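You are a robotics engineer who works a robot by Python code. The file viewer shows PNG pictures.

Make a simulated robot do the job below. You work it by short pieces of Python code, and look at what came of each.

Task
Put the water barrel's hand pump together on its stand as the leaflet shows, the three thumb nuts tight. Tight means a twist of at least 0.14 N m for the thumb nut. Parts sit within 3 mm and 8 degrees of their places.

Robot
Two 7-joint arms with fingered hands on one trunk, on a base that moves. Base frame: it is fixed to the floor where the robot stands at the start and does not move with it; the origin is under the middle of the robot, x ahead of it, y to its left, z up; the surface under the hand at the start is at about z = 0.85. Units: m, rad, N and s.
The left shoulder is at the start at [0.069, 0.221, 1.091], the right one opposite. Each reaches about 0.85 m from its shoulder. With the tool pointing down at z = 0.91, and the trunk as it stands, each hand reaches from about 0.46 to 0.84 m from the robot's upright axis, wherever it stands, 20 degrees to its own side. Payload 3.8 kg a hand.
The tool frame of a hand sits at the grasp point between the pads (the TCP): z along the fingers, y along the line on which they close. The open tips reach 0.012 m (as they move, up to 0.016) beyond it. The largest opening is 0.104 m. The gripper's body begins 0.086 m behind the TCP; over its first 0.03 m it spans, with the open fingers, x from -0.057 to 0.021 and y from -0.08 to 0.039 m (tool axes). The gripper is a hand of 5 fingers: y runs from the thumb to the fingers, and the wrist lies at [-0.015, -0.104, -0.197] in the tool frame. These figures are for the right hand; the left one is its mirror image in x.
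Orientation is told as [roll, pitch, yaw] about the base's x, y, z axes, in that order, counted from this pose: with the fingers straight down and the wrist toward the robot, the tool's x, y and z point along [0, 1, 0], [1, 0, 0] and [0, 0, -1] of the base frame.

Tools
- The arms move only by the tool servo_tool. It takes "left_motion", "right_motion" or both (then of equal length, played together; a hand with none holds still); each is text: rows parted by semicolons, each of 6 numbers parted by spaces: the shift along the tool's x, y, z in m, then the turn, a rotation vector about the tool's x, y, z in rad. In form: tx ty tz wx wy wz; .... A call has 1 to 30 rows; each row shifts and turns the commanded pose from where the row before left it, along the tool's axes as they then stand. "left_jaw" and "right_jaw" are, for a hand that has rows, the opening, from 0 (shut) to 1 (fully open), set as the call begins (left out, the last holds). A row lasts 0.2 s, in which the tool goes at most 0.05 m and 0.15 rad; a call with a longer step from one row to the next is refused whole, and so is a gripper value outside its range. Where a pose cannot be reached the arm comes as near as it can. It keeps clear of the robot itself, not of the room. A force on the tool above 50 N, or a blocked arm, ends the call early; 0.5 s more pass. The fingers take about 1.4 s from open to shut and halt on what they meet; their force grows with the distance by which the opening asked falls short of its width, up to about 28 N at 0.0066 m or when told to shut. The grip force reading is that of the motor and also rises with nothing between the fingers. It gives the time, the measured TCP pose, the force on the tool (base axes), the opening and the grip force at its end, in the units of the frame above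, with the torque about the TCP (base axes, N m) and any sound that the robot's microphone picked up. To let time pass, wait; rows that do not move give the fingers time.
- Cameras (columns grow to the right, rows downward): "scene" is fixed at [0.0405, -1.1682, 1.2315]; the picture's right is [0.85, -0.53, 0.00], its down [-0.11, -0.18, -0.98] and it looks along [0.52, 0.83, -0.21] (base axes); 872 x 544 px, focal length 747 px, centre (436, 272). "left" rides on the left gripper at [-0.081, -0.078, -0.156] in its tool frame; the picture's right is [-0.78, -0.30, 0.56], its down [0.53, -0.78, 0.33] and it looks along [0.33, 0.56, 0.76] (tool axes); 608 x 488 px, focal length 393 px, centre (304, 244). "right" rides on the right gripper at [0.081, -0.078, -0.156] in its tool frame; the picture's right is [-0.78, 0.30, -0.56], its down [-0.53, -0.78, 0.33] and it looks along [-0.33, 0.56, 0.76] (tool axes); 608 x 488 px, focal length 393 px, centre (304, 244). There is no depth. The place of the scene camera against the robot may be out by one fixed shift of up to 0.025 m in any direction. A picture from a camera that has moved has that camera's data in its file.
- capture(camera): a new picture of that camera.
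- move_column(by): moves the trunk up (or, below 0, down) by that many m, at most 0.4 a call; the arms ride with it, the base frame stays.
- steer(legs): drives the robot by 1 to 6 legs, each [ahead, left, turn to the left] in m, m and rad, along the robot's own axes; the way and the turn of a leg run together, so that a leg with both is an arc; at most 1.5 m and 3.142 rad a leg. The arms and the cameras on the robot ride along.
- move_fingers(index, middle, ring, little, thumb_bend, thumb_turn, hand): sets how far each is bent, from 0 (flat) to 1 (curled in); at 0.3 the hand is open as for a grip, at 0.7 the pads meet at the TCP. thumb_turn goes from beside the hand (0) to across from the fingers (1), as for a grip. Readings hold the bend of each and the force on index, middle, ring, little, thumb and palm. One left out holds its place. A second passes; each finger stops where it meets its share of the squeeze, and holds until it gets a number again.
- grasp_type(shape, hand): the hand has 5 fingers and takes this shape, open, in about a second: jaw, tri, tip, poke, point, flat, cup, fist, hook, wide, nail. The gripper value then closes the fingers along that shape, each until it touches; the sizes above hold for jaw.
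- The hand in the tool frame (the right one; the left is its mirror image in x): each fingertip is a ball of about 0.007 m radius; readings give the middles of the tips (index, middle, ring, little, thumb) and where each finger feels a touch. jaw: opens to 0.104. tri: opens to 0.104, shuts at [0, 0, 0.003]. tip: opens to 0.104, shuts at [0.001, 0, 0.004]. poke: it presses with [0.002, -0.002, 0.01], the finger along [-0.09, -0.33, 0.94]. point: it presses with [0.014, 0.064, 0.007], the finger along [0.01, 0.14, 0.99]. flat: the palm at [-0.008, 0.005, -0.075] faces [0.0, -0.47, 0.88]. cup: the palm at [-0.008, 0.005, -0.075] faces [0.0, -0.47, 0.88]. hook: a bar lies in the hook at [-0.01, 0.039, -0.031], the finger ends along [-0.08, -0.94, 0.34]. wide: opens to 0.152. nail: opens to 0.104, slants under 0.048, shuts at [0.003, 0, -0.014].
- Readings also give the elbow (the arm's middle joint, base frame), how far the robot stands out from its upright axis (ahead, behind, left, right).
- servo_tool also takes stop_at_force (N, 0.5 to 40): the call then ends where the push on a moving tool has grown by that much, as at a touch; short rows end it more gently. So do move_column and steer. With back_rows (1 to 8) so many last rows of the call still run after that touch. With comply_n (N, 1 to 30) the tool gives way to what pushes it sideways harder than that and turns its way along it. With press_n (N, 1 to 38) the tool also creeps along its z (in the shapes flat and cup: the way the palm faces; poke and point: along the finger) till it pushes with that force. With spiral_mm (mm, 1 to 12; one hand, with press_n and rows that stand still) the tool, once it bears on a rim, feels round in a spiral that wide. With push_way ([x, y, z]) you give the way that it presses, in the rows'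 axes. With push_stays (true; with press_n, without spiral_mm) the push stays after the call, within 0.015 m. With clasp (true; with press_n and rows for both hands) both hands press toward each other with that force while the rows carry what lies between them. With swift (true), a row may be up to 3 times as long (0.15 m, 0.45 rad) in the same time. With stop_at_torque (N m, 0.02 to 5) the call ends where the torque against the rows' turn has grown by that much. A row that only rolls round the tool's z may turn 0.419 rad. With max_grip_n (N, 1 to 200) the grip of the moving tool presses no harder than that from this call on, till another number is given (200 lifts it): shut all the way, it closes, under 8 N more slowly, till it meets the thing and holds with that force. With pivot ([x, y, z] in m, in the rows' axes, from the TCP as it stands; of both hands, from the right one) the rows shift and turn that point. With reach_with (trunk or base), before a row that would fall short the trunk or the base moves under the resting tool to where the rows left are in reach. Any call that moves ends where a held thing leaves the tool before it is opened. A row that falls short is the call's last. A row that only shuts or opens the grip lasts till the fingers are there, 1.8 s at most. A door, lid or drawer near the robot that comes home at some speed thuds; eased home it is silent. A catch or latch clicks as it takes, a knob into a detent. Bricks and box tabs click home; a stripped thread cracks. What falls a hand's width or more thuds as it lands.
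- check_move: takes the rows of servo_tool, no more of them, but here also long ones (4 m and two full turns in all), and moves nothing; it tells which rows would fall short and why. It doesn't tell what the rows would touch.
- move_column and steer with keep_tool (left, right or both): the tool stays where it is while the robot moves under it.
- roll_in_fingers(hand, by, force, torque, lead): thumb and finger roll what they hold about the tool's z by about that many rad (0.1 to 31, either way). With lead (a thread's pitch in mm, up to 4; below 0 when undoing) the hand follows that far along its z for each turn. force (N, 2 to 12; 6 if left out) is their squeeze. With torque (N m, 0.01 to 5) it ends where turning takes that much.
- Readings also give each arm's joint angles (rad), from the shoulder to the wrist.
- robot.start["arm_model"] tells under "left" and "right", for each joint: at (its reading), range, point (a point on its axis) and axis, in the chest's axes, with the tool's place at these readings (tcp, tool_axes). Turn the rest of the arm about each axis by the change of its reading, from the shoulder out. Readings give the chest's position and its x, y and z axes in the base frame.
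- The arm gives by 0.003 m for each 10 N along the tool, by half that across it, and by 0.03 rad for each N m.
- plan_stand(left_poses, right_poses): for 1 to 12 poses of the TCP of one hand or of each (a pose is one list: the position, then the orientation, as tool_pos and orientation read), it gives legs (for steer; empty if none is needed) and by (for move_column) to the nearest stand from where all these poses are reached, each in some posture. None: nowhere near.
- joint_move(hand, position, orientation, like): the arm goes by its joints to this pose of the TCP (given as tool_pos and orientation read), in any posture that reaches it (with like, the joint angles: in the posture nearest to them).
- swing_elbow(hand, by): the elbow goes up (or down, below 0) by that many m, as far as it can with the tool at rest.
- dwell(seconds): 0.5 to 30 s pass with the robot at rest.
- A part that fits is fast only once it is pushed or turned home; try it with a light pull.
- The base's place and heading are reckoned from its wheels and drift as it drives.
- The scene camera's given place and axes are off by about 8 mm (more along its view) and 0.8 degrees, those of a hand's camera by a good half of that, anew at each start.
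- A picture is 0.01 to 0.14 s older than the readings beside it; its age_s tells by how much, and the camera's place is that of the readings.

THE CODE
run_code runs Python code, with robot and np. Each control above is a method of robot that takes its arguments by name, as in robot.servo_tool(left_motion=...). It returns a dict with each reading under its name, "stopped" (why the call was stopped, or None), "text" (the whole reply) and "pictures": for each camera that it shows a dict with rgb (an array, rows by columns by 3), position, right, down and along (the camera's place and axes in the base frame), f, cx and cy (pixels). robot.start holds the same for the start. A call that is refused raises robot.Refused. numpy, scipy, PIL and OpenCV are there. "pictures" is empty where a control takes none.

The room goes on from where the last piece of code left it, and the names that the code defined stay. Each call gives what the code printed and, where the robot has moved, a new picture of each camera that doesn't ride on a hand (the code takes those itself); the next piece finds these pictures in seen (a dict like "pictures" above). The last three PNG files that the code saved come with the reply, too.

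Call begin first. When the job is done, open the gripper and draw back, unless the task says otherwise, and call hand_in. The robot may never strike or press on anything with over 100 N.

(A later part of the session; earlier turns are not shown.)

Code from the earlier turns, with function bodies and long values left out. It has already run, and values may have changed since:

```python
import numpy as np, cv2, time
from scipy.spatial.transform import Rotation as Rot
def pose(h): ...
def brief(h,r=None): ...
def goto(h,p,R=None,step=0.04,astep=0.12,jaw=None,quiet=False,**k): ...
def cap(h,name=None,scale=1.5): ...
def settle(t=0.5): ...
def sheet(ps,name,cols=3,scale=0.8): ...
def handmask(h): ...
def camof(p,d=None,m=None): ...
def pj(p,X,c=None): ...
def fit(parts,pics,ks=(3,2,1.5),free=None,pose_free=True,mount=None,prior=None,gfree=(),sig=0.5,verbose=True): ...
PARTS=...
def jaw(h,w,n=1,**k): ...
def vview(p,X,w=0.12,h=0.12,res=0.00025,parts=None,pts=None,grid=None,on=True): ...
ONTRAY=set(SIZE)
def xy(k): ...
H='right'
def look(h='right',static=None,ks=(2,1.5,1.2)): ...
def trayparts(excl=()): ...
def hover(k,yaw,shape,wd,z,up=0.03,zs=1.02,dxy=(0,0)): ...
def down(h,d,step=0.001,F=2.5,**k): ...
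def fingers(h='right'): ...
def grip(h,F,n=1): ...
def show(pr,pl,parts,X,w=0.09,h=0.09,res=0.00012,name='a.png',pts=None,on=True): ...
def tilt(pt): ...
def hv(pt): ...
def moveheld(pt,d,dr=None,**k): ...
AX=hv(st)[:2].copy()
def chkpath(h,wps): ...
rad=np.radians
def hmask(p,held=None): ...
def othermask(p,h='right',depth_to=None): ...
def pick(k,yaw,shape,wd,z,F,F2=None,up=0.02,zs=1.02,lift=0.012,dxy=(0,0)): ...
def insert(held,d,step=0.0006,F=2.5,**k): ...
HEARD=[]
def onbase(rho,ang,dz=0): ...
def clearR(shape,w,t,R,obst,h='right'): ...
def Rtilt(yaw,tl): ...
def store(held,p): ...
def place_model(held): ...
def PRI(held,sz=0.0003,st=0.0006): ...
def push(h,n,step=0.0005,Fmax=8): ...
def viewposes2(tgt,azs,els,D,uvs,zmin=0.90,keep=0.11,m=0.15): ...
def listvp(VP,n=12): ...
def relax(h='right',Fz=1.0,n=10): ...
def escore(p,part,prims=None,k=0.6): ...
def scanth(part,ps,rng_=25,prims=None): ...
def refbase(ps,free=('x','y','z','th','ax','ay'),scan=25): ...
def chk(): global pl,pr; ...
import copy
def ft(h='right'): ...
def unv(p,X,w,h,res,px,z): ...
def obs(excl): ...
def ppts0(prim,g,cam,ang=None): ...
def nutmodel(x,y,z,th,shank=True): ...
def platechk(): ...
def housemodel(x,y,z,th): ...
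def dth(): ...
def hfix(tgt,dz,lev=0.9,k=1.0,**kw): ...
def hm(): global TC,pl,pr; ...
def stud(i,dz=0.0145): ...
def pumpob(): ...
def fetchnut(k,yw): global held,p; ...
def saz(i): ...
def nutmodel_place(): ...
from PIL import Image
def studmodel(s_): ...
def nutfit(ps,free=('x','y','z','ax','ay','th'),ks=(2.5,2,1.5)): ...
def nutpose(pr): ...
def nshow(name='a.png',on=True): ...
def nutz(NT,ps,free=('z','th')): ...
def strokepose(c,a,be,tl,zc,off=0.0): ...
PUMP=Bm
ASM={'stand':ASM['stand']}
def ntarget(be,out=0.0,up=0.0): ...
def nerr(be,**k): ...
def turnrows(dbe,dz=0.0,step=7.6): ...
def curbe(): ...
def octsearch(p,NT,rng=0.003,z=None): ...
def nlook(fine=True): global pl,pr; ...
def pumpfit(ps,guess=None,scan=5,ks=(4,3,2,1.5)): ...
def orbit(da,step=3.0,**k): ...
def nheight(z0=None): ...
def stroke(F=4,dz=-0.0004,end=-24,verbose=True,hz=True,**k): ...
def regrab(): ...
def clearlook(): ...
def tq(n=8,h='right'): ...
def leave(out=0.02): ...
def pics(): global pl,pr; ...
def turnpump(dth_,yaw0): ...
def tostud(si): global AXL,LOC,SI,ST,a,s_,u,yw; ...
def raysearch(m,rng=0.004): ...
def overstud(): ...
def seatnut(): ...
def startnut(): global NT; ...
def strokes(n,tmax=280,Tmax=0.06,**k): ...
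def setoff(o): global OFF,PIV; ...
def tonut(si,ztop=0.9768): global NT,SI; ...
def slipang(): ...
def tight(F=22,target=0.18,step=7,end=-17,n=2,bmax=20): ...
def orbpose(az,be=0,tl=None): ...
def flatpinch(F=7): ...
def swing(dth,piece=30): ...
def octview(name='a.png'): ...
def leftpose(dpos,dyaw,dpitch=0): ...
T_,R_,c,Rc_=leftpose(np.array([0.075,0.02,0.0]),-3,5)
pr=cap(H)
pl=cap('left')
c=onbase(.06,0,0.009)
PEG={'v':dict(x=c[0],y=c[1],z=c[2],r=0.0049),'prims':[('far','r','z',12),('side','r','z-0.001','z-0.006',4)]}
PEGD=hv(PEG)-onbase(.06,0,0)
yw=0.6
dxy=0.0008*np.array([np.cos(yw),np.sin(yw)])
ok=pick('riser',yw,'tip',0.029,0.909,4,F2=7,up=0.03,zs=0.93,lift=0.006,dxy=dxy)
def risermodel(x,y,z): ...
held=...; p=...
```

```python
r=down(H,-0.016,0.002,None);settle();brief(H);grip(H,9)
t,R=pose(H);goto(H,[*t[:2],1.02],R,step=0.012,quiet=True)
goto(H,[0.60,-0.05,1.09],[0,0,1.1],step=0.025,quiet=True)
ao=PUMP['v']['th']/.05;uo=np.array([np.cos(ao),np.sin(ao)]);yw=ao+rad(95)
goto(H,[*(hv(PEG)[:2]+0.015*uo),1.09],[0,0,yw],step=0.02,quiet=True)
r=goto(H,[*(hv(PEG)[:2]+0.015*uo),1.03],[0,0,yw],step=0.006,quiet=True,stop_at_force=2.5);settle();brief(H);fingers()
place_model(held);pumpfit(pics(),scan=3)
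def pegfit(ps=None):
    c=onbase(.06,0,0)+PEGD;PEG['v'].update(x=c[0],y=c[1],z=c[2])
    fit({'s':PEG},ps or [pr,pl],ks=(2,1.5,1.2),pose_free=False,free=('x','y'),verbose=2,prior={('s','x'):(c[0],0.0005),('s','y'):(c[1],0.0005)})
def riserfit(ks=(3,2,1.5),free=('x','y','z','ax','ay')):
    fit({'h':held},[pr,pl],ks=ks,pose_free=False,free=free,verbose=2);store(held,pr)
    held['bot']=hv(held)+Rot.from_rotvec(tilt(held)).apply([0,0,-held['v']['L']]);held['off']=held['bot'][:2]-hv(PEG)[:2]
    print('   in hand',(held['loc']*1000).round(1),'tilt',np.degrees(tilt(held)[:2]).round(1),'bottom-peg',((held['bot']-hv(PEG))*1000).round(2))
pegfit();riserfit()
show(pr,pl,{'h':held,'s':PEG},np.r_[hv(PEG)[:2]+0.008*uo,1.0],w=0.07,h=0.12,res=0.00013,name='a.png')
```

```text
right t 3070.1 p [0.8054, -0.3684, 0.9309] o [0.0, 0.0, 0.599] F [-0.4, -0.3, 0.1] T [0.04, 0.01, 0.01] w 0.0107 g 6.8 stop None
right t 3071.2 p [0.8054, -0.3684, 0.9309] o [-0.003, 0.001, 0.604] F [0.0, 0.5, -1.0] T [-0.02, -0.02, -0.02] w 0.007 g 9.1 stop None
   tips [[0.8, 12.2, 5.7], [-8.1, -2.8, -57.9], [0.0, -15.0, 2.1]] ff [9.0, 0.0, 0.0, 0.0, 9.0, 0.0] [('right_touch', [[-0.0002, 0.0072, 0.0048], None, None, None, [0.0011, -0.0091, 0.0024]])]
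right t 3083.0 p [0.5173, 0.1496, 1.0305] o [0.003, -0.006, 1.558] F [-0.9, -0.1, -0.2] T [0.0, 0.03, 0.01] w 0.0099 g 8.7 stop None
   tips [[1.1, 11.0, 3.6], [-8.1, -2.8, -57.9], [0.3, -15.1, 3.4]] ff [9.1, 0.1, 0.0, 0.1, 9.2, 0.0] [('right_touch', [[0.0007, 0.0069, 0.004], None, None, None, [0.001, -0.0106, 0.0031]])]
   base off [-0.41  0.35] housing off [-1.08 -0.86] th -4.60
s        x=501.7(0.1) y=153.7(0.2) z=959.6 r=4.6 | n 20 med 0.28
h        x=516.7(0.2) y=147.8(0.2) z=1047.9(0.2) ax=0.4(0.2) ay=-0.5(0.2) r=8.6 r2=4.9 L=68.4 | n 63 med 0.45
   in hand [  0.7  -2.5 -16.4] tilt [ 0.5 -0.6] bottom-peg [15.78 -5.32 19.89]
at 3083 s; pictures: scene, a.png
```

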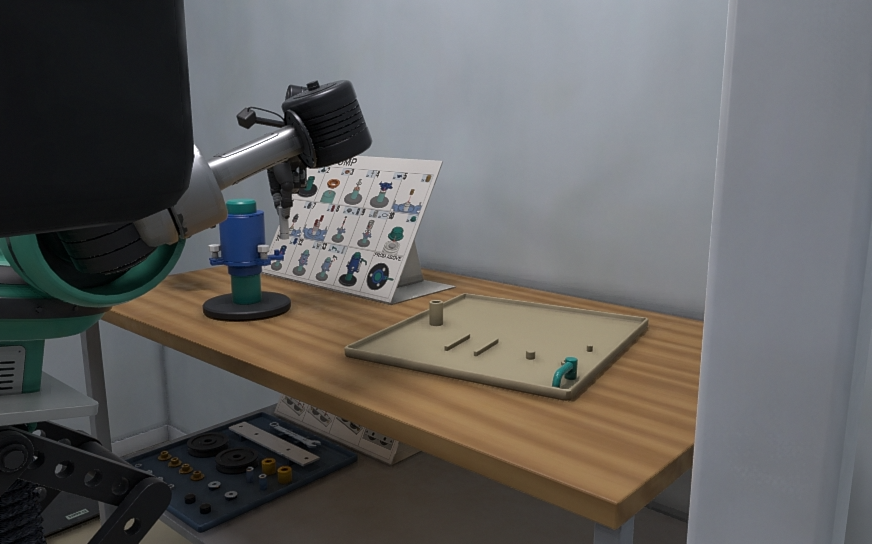

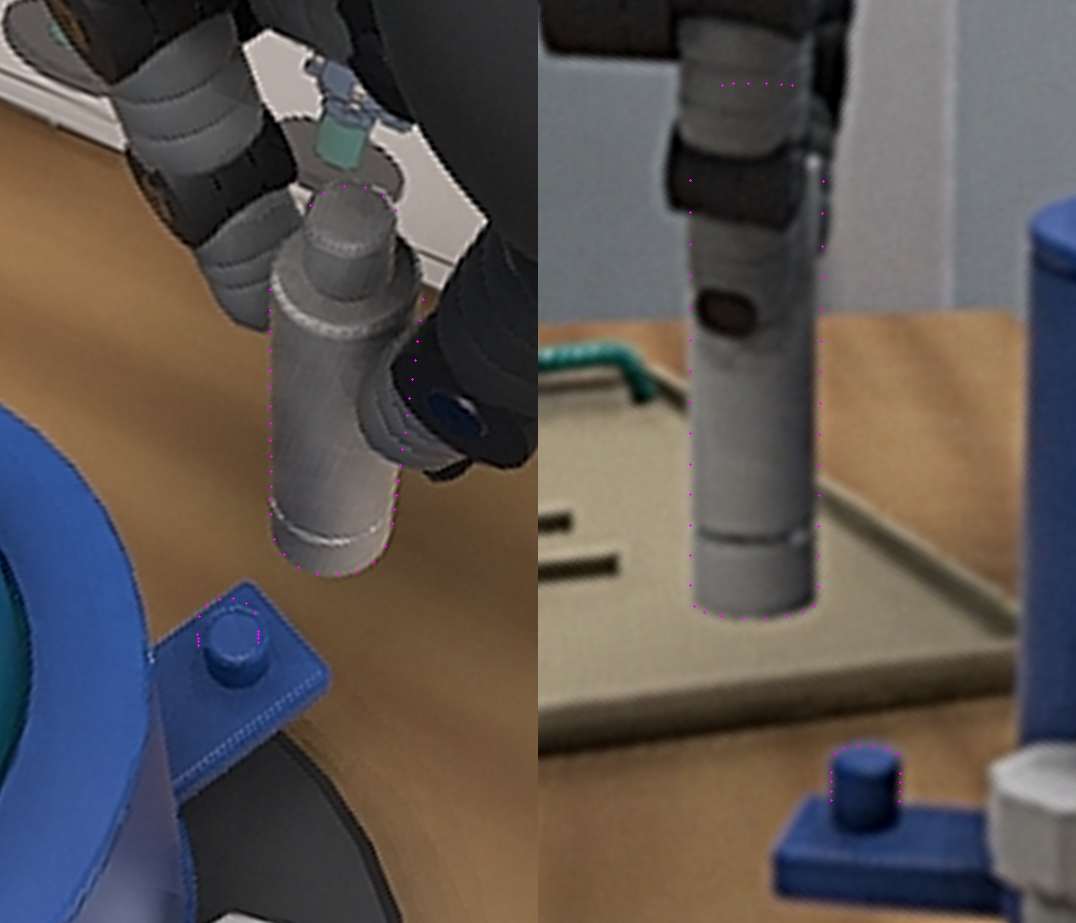

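```python
r=moveheld(held,[*(hv(PEG)[:2]+0.008*uo-held['bot'][:2]),-0.011],-tilt(held),step=0.003,stop_at_force=2.5)
pumpfit(pics(),scan=3);print(pr['d']*1000,pl['d']*1000)
c=onbase(.06,0,0.0108);PEG['v'].update(x=c[0],y=c[1],z=c[2]);riserfit()
show(pr,pl,{'h':held,'s':PEG},np.r_[hv(PEG)[:2]+0.003*uo,0.965],w=0.04,h=0.05,res=0.00006,name='a.png')
show(pr,pl,{'h':held,'s':PEG},np.r_[hv(PEG)[:2]+0.003*uo,0.965],w=0.04,h=0.05,res=0.00006,name='b.png',on=False)
```

```text
base off [-0.47  0.63] housing off [-0.97 -0.68] th -5.47
[ 0.0181 -0.1445 -0.1488 -0.0975 -0.0786  0.0339] [ 0.0108  0.1758 -0.198   0.3215  0.0415  0.0239]
h        x=509.8(0.2) y=153.2(0.2) z=1036.0(0.2) ax=-0.6(0.2) ay=0.8(0.2) r=8.6 r2=4.9 L=68.4 | n 60 med 0.22
   in hand [ -0.2  -2.1 -16.1] tilt [-0.6  0.9] bottom-peg [ 7.14 -0.05  8.3 ]
at 3085 s; pictures: scene, a.png, b.png
```

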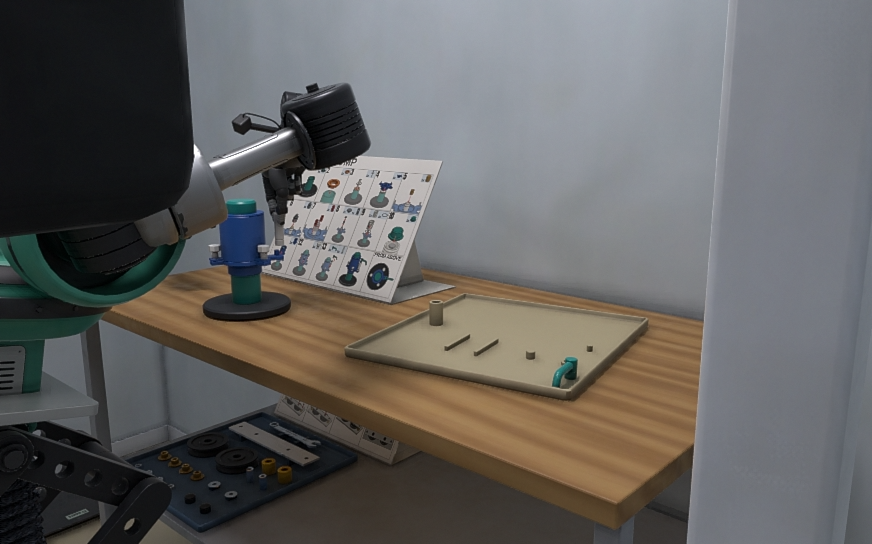

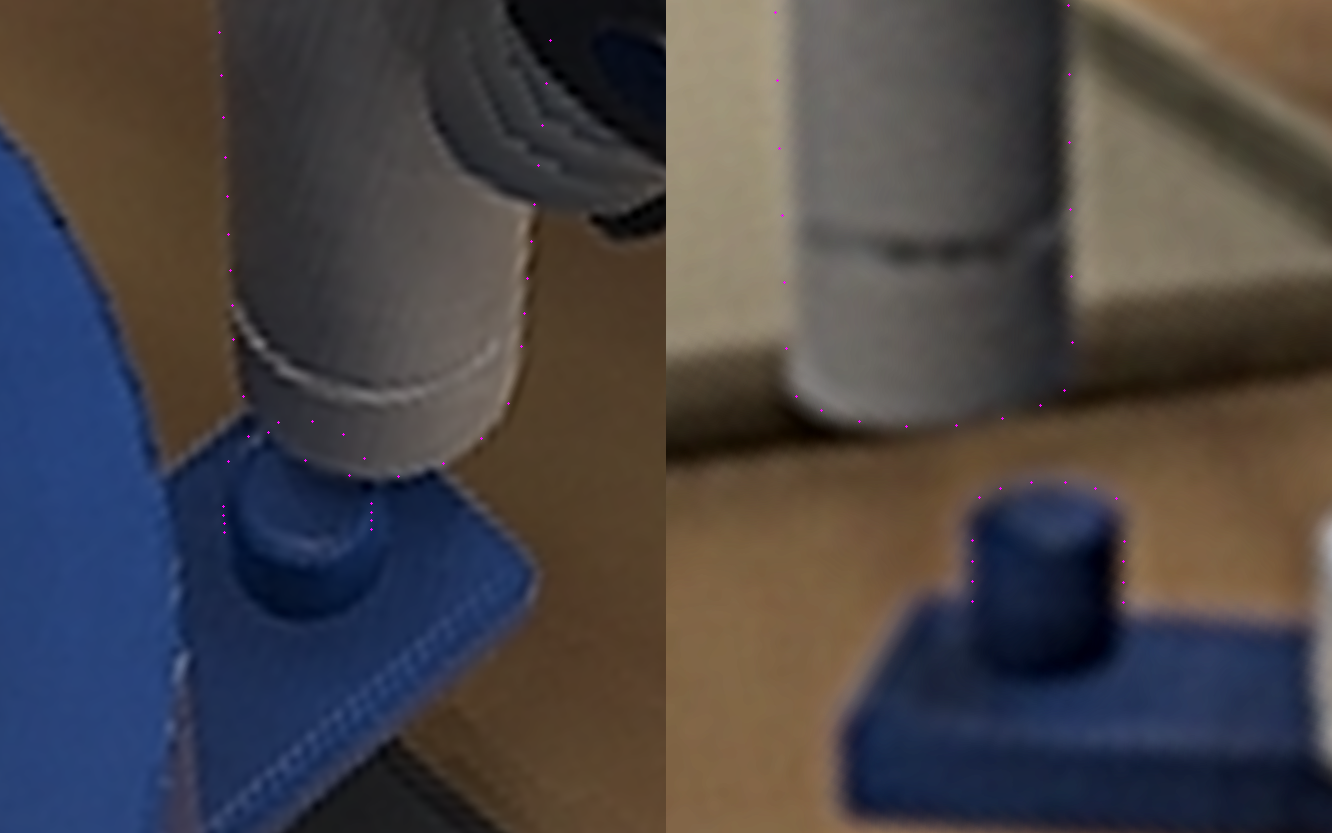

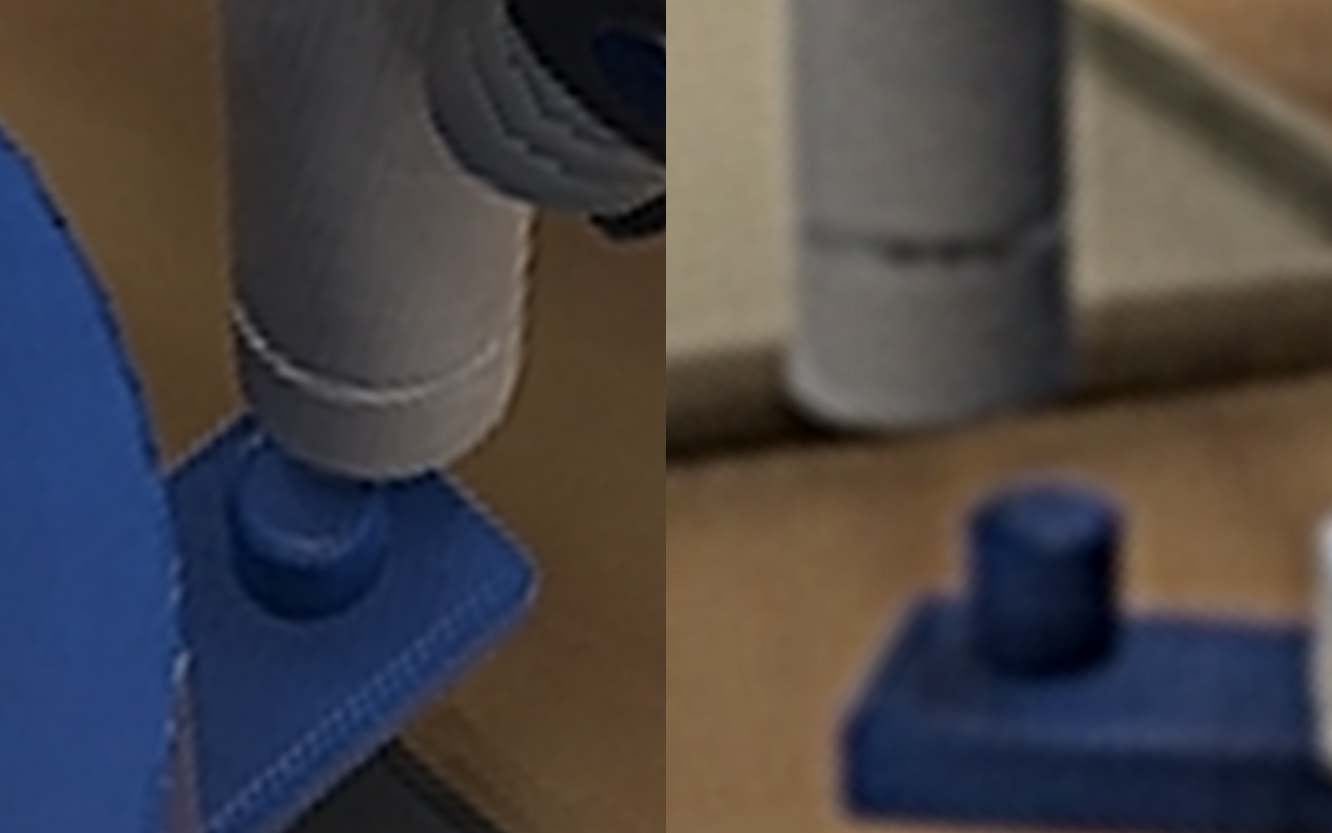

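```python
PEG['v'].update(x=c[0]+0.0002,y=c[1]-0.0008,r=0.0047,h=0.0098);PEG['prims']=[('near','r','z-h',12),('side','r','z-0.002','z-0.008',5)]
fit({'s':PEG},[pr,pl],ks=(1.5,1.2),pose_free=False,free=('x','y','h'),verbose=2);PEGD=hv(PEG)-onbase(.06,0,0);print(PEGD*1000)
show(pr,pl,{'h':held,'s':PEG},np.r_[hv(PEG)[:2]+0.003*uo,0.965],w=0.04,h=0.05,res=0.00008,name='b.png')
held['off']=held['bot'][:2]-hv(PEG)[:2]
r=moveheld(held,[*(-held['off']),-0.004],step=0.003,stop_at_force=2.5)
for it in range(3):
    pumpfit(pics(),scan=0);riserfit(ks=(2,1.5))
    if np.linalg.norm(held['off'])<0.0005 or it==2: break
    moveheld(held,[*(-held['off']),0])
show(pr,pl,{'h':held,'s':PEG},np.r_[hv(PEG)[:2],0.965],w=0.04,h=0.05,res=0.00006,name='a.png')
```

```text
s        x=501.9(0.1) y=151.9(0.2) z=959.3 r=4.7 h=9.5(0.2) | n 30 med 0.26
[ 0.2606 -0.6337 10.8   ]
   base off [-0.49  0.18] housing off [-1.26 -0.92] th -5.50
h        x=502.8(0.2) y=152.8(0.2) z=1031.3(0.2) ax=-1.0(0.2) ay=0.8(0.2) r=8.6 r2=4.9 L=68.4 | n 59 med 0.25
   in hand [ -0.6  -1.2 -15.5] tilt [-1.1  0.9] bottom-peg [-0.17 -0.42  3.68]
at 3087 s; pictures: scene, b.png, a.png
```

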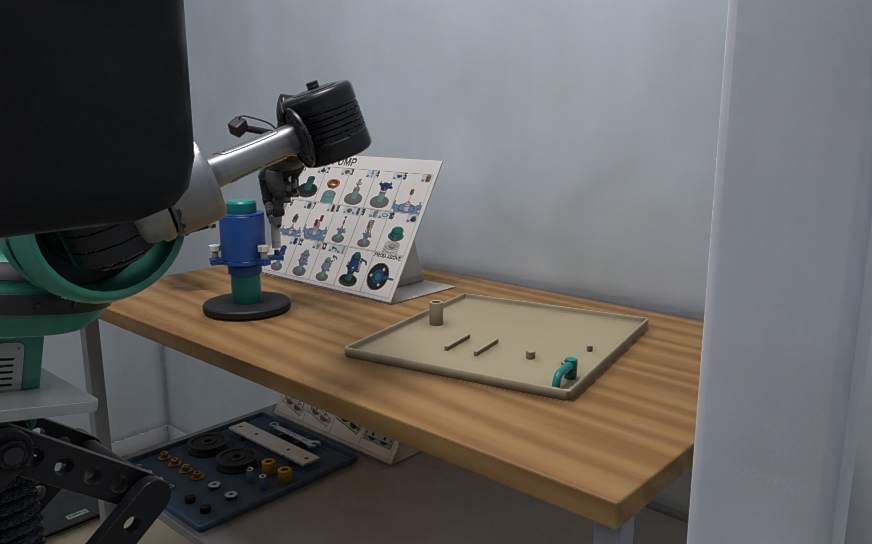

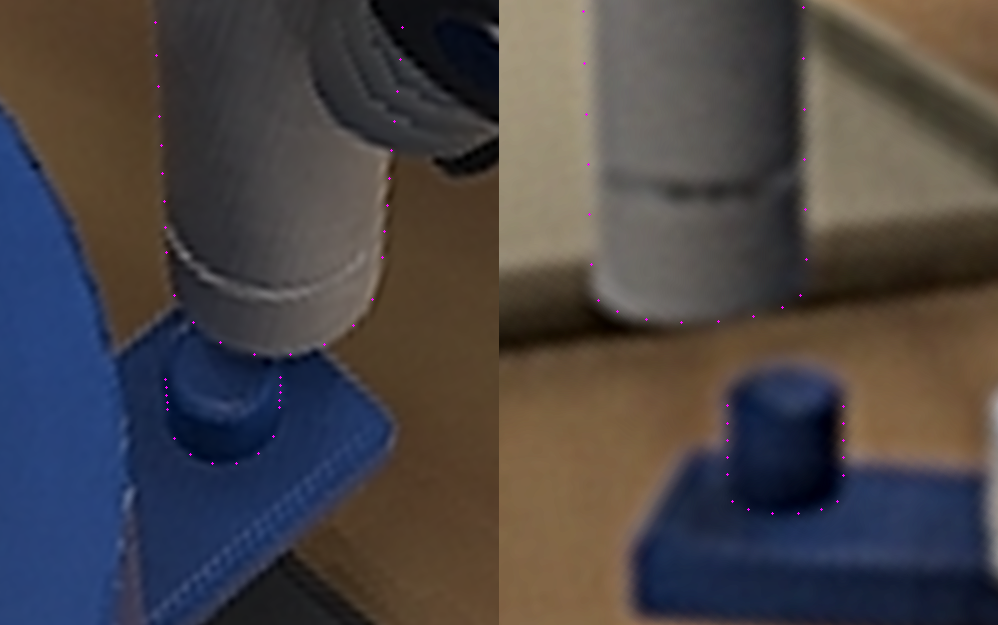

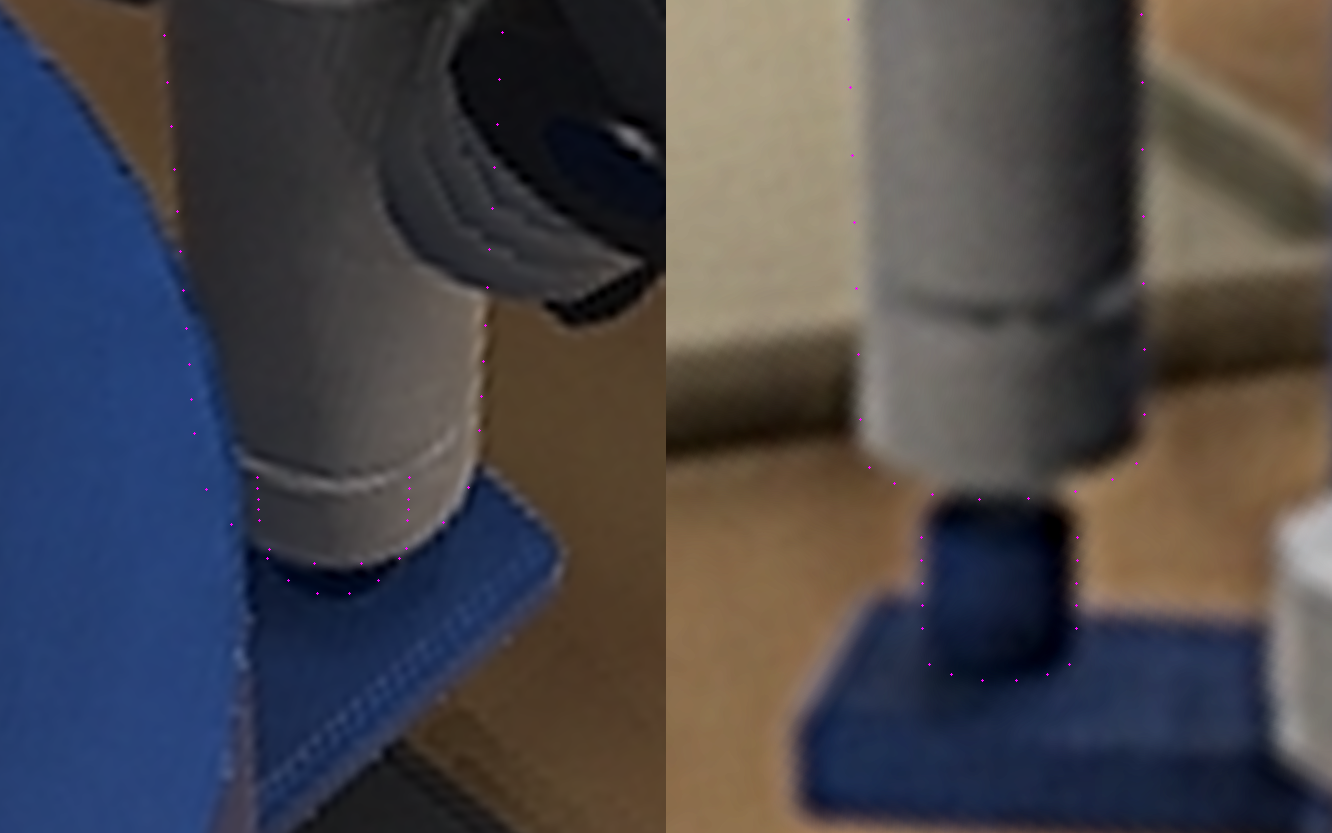

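```python
w=insert(held,0.015,0.0006,2.5)
pumpfit(pics(),scan=0);riserfit(ks=(2,1.5))
show(pr,pl,{'h':held,'s':PEG},np.r_[hv(PEG)[:2],0.96],w=0.04,h=0.05,res=0.00006,name='a.png',on=False)
```

```text
right t 3092.2 p [0.502, 0.1535, 1.0012] o [0.013, 0.009, 1.56] F [0.9, -0.3, 0.4] T [-0.02, -0.03, 0.01] w 0.0063 g 9.1 stop None
   tips [[1.2, 8.1, 3.5], [-8.1, -2.8, -57.9], [0.8, -12.3, 1.7]] ff [7.5, 0.0, 0.0, 0.0, 7.5, 0.0] [('right_touch', [[0.0008, 0.0072, 0.0043], None, None, None, [0.0014, -0.0095, 0.0033]])]
went 14.6 mm [] no touch
   base off [-0.36 -0.17] housing off [-0.95 -1.2 ] th -6.10
h        x=502.2(0.2) y=153.7(0.2) z=1017.4(0.3) ax=-3.1(0.2) ay=0.3(0.2) r=8.6 r2=4.9 L=68.4 | n 54 med 0.23
   in hand [  0.2  -0.4 -16. ] tilt [-3.5  0.4] bottom-peg [ -0.14  -2.35 -10.13]
at 3092 s; pictures: scene, a.png
```

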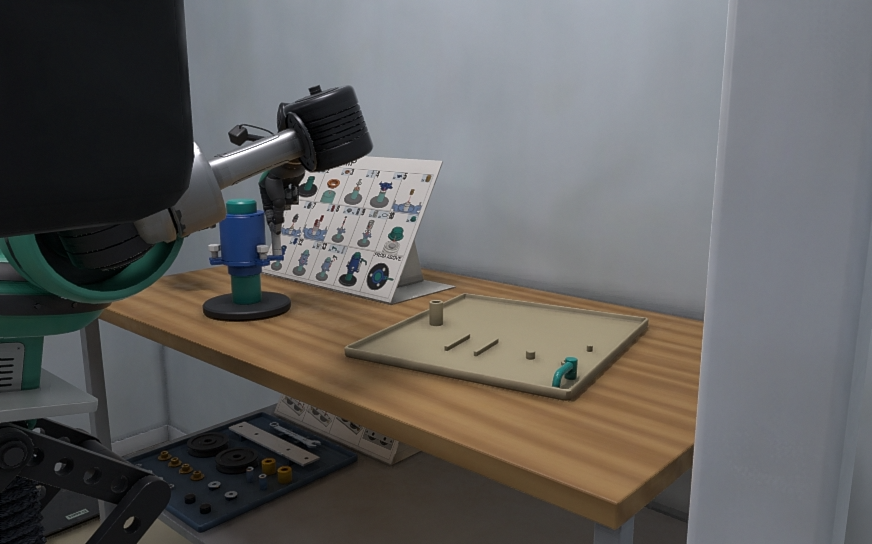

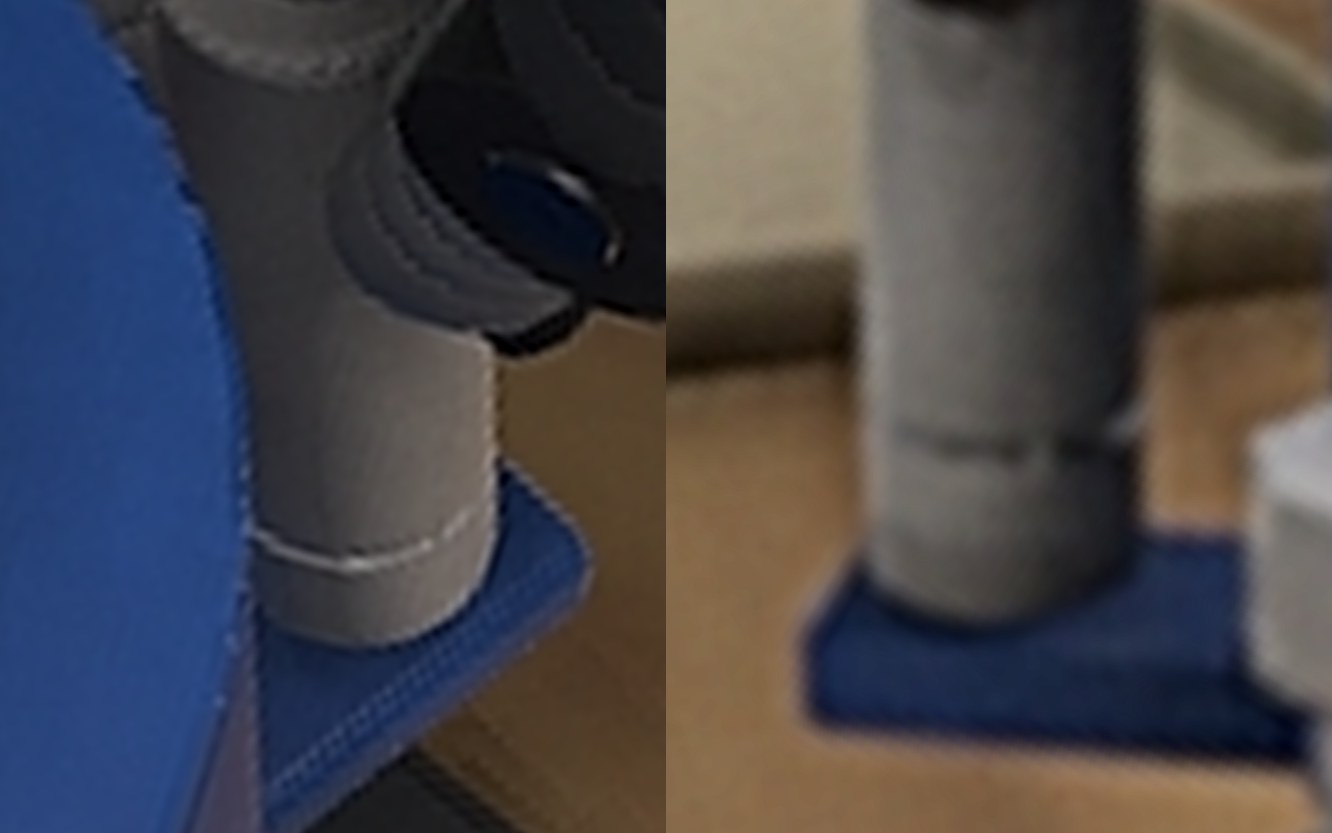

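```python
push(H,4,0.0005,Fmax=2.5);fingers()
pumpfit(pics(),scan=0);riserfit(ks=(2,1.5));print(HEARD[-1:])
show(pr,pl,{'h':held,'s':PEG},np.r_[hv(PEG)[:2],0.96],w=0.04,h=0.05,res=0.00006,name='a.png',on=False)
```

```text
p [0.5006, 0.1547, 0.9995] F [0.33, 0.14, 1.34] 
  p [0.5007, 0.1546, 0.9994] F [0.15, -0.08, 1.77] 
  p [0.5003, 0.1546, 0.9997] F [0.2, -0.25, 1.91] 
  p [0.5002, 0.1547, 0.9996] F [0.88, -0.24, 2.4] 
   tips [[1.2, 8.1, 3.5], [-8.1, -2.8, -57.9], [0.8, -11.3, 2.7]] ff [7.6, 0.1, 0.1, 0.1, 7.9, 0.0] [('right_touch', [[0.0007, 0.0067, 0.0045], None, None, None, [0.0012, -0.0101, 0.0018]])]
   base off [0.05 0.51] housing off [ 1.17 -0.85] th -6.56
h        x=502.0(0.3) y=153.3(0.3) z=1017.2(0.2) ax=-2.7(0.3) ay=0.1(0.3) r=8.6 r2=4.9 L=68.4 | n 45 med 0.28
   in hand [  0.2  -0.8 -17.3] tilt [-3.1  0.1] bottom-peg [  0.06  -2.39 -10.43]
[(644.5, 'heard: snap')]
at 3096 s; pictures: scene, a.png
```

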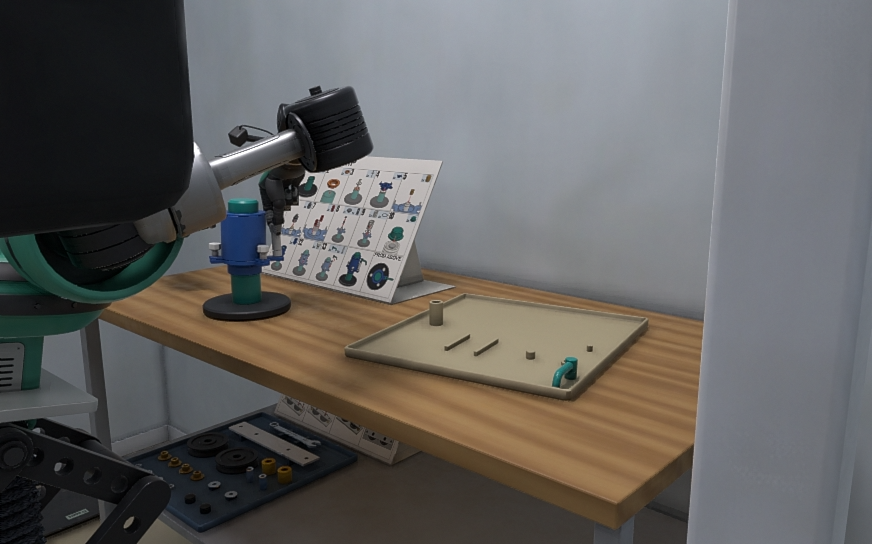

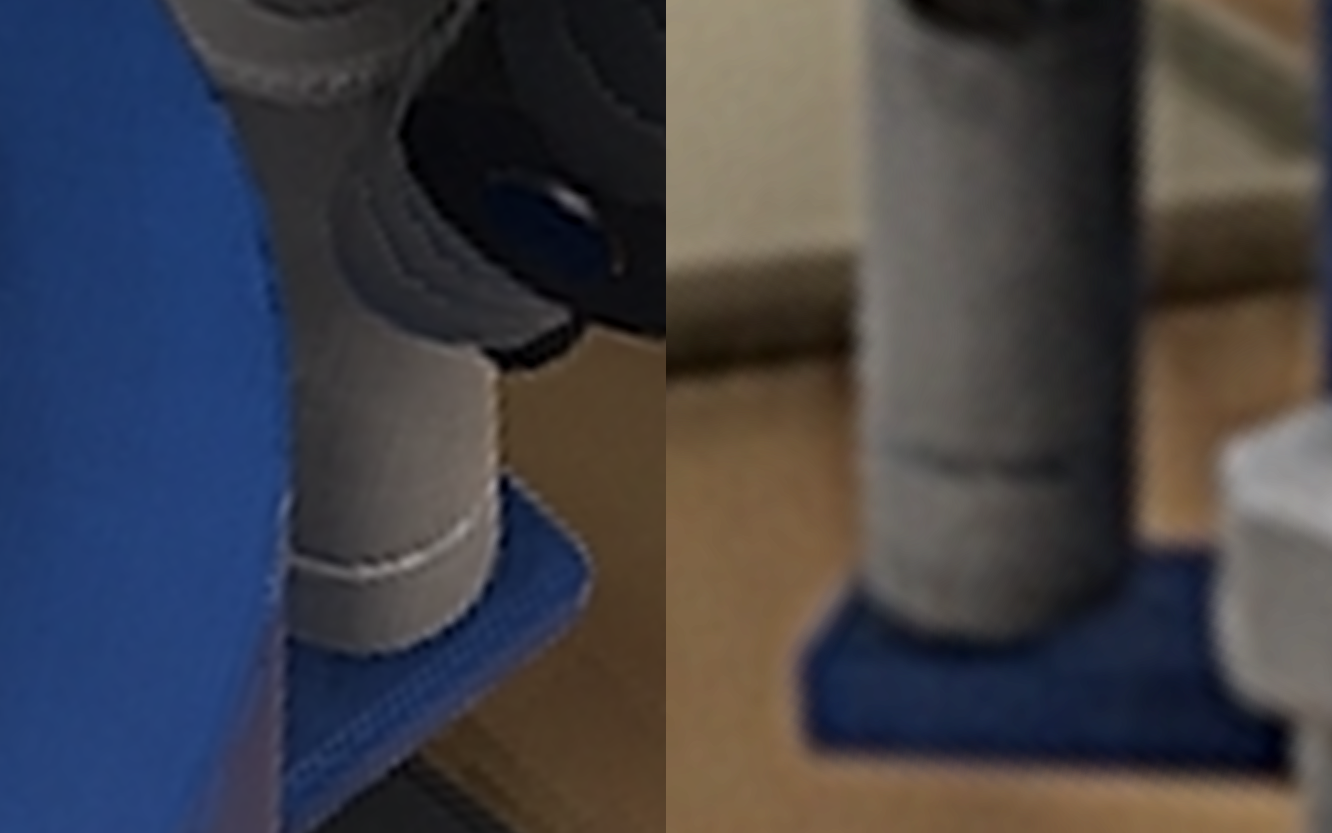

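```python
down(H,-0.0016,0.0006,None);settle();brief(H)
jaw(H,0.032);settle(1.0);fingers()
down(H,-0.012,0.003,None);down(H,-0.025,0.006,None);settle()
pumpfit(pics(),scan=3)
c=onbase(.06,0,0)+PEGD;PEG['v'].update(x=c[0],y=c[1],z=c[2])
held['v'].update(x=c[0],y=c[1],z=1.0178,ax=0,ay=0);riserfit(ks=(4,3,2,1.5))
show(pr,pl,{'h':held},np.r_[hv(PEG)[:2],0.985],w=0.06,h=0.1,res=0.00011,name='a.png')
```

```text
right t 3097.1 p [0.5002, 0.1547, 0.9996] o [0.013, 0.009, 1.561] F [-0.3, 1.1, 1.9] T [-0.01, 0.03, -0.01] w 0.0072 g 8.9 stop None
   tips [[-0.5, 22.4, 4.4], [-8.2, -4.1, -48.1], [-0.6, -24.9, 3.1]] ff [0.0, 0.1, 0.0, 0.0, 0.0, 0.0] []
   base off [-0.48  0.59] housing off [-0.97 -0.91] th -7.13
h        x=501.9(0.1) y=149.5(0.1) z=1017.7(0.1) ax=0.2(0.2) ay=0.0(0.2) r=8.6 r2=4.9 L=68.4 | n 82 med 0.30
   in hand [-0.4 -4.3 18.8] tilt [0.2 0. ] bottom-peg [ 0.24 -0.37 -9.94]
at 3103 s; pictures: scene, a.png
```

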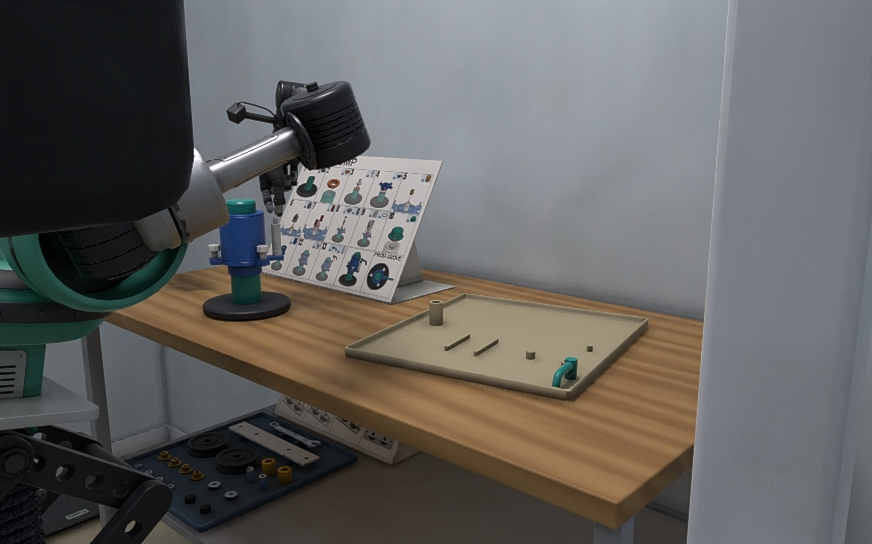

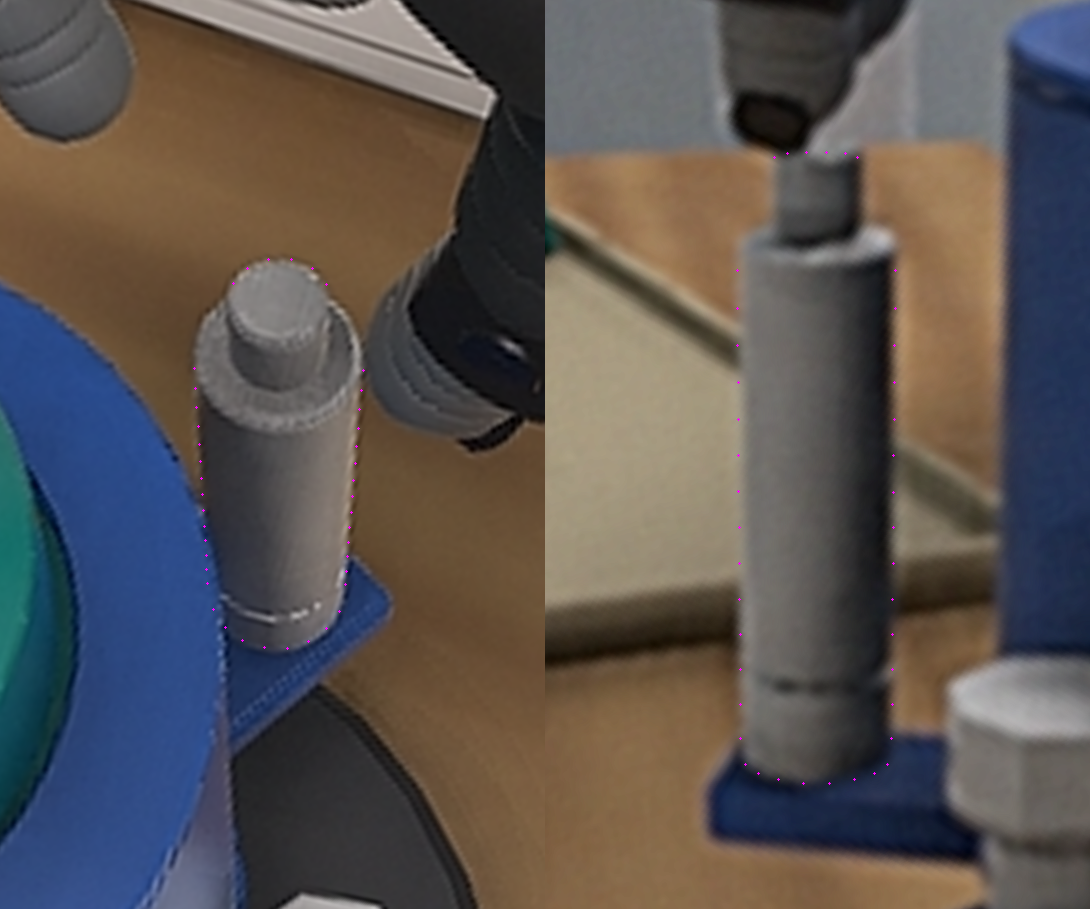

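```python
RIS=copy.deepcopy(held)
t,R=pose(H);goto(H,[*t[:2],1.09],R,step=0.012,quiet=True)
yw=rad(-62)
print(chkpath(H,[([0.58,-0.12,1.09],[0,0,0.5]),([*xy('spout'),1.02],[0,0,yw]),([*xy('spout'),0.875],[0,0,yw]),([*xy('spout'),0.875],[0,0,rad(-73)])]))
goto(H,[0.58,-0.12,1.09],[0,0,0.5],step=0.035,quiet=True)
p=hover('spout',yw,'tip',0.032,0.875,up=0.06,zs=1.02)
sheet([vview(p,np.r_[xy('spout')+[-0.02,-0.008],0.87],0.1,0.09,0.00012,{'r':PARTS['spout']})],'a.png',1,1)
Image.fromarray(p['rgb']).save('b.png')
s=cap('scene');Image.fromarray(s['rgb'][335:405,530:610]).resize((960,840),Image.LANCZOS).save('c.png')
```

```text
every row is in reach
hover err mm [-0.4  -0.61  0.15] mrad [-3.6 -0.1 -2.7] d [ 0.   0.6 -0.3  0.2 -0.  -0. ]
hover err mm [-0.58  0.24 -0.15] mrad [ 1.1 -2.4  2.3] d [-0.4 -0.1  0.1 -0.1  0.1  0. ]
hover err mm [-0.52  0.31 -0.14] mrad [ 1.1 -2.5  2.4] d [-0.4 -0.1  0.1 -0.1  0.1  0. ]
right t 3114.6 p [0.7047, -0.442, 0.9346] o [-0.003, 0.001, -1.084] F [0.6, 0.2, -0.9] T [0.03, 0.01, 0.0] w 0.0309 g 0.0 stop None
at 3115 s; pictures: scene, a.png, b.png, c.png
```

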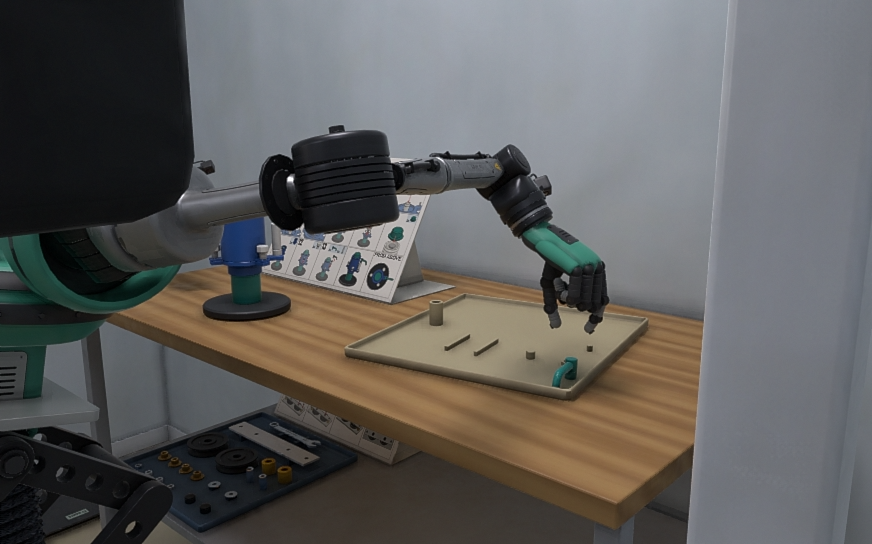

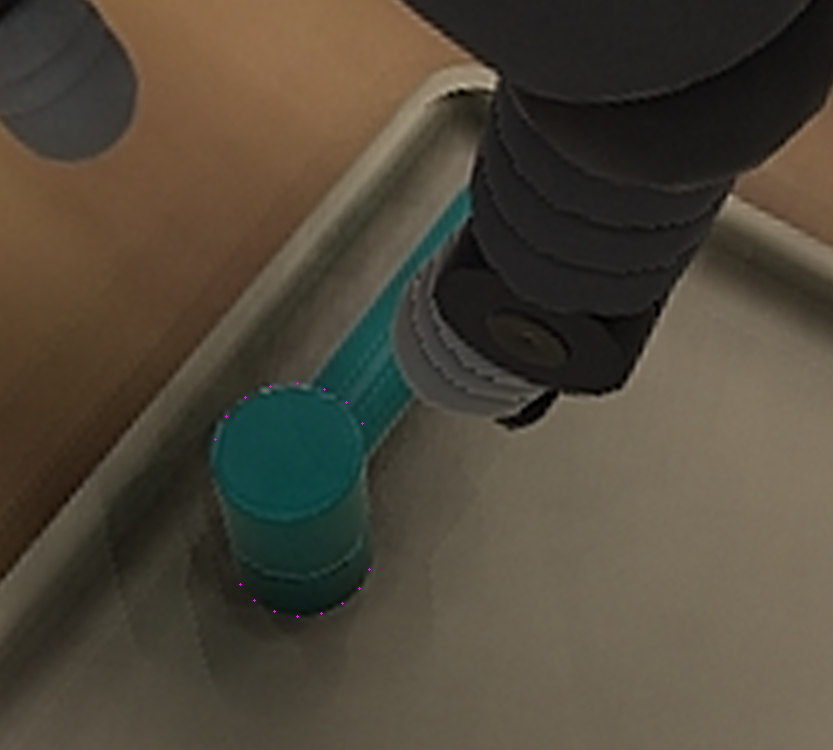

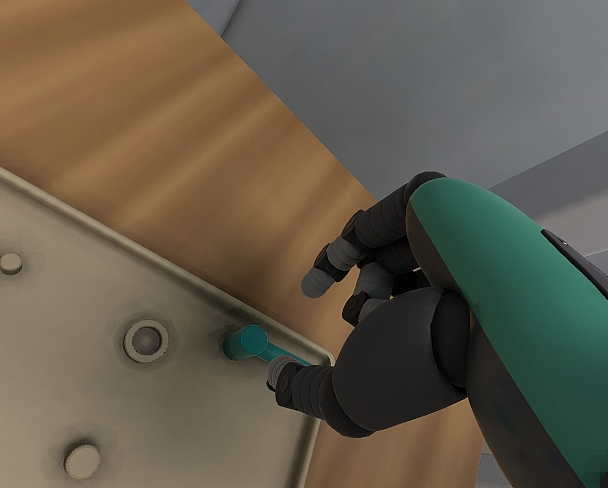

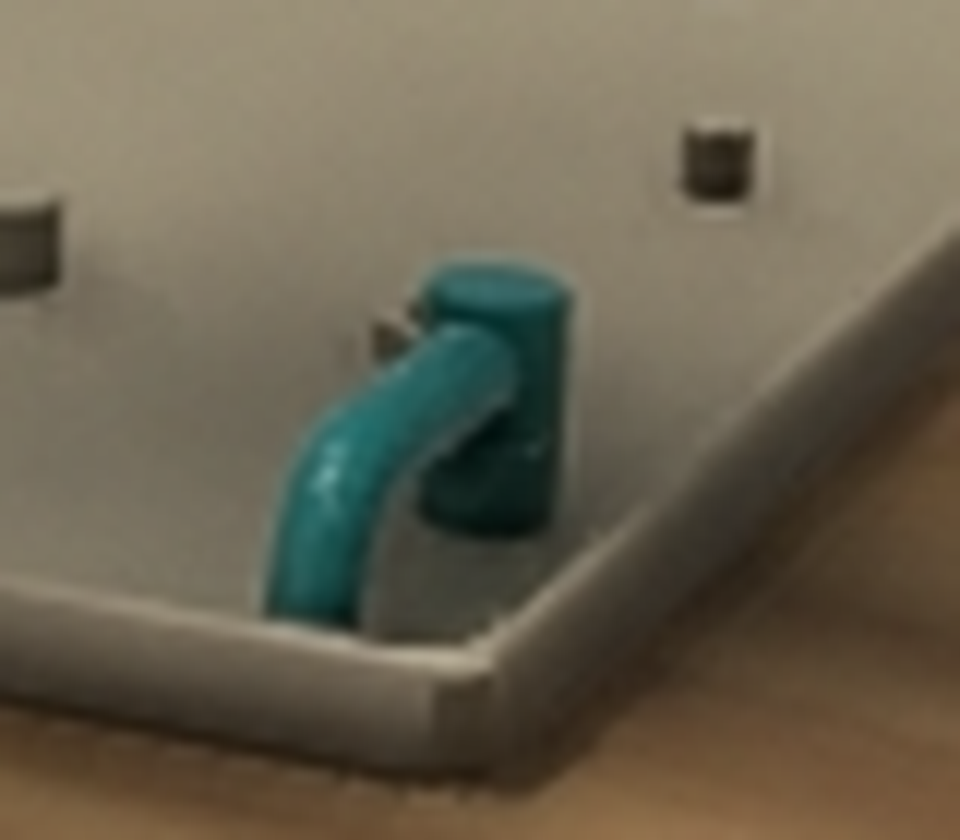

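```python
p1=p;t,R=pose(H)
goto(H,t+R@[-0.075,0.0,-0.015],R,step=0.02,quiet=True);settle()
p2=look(H,trayparts())
def rect(p,c,z,w=0.11,res=0.00015):
    n=int(w/res);g=(np.arange(n)-n/2)*res
    P=np.stack([c[0]+g[None,:]+0*g[:,None],c[1]-g[:,None]+0*g[None,:],np.full((n,n),z)],-1)
    uv=pj(p,P).astype(np.float32);im=cv2.remap(p['rgb'],uv[...,0],uv[...,1],cv2.INTER_CUBIC)
    im=(255*(im/255.)**0.7).astype(np.uint8)
    for k in range(-5,6):
        x=int(n/2+k*0.01/res)
        if 0<=x<n: im[::6,x]=255;im[x,::6]=255
    return im
cc=xy('spout')+[-0.02,-0.01]
Image.fromarray(np.hstack([rect(p1,cc,0.875),rect(p2,cc,0.875)])).save('a.png')
Image.fromarray(np.hstack([rect(p1,cc,0.866),rect(p2,cc,0.866)])).save('b.png')
sheet([vview(p2,np.r_[cc,0.87],0.1,0.09,0.00012,{'r':PARTS['spout']})],'c.png',1,1)
print(camof(p1)[0],camof(p2)[0],cc)
```

```text
[ 0.7423 -0.3385  1.0877] [ 0.6757 -0.3746  1.102 ] [ 0.6839 -0.4519]
at 3117 s; pictures: scene, a.png, b.png, c.png
```

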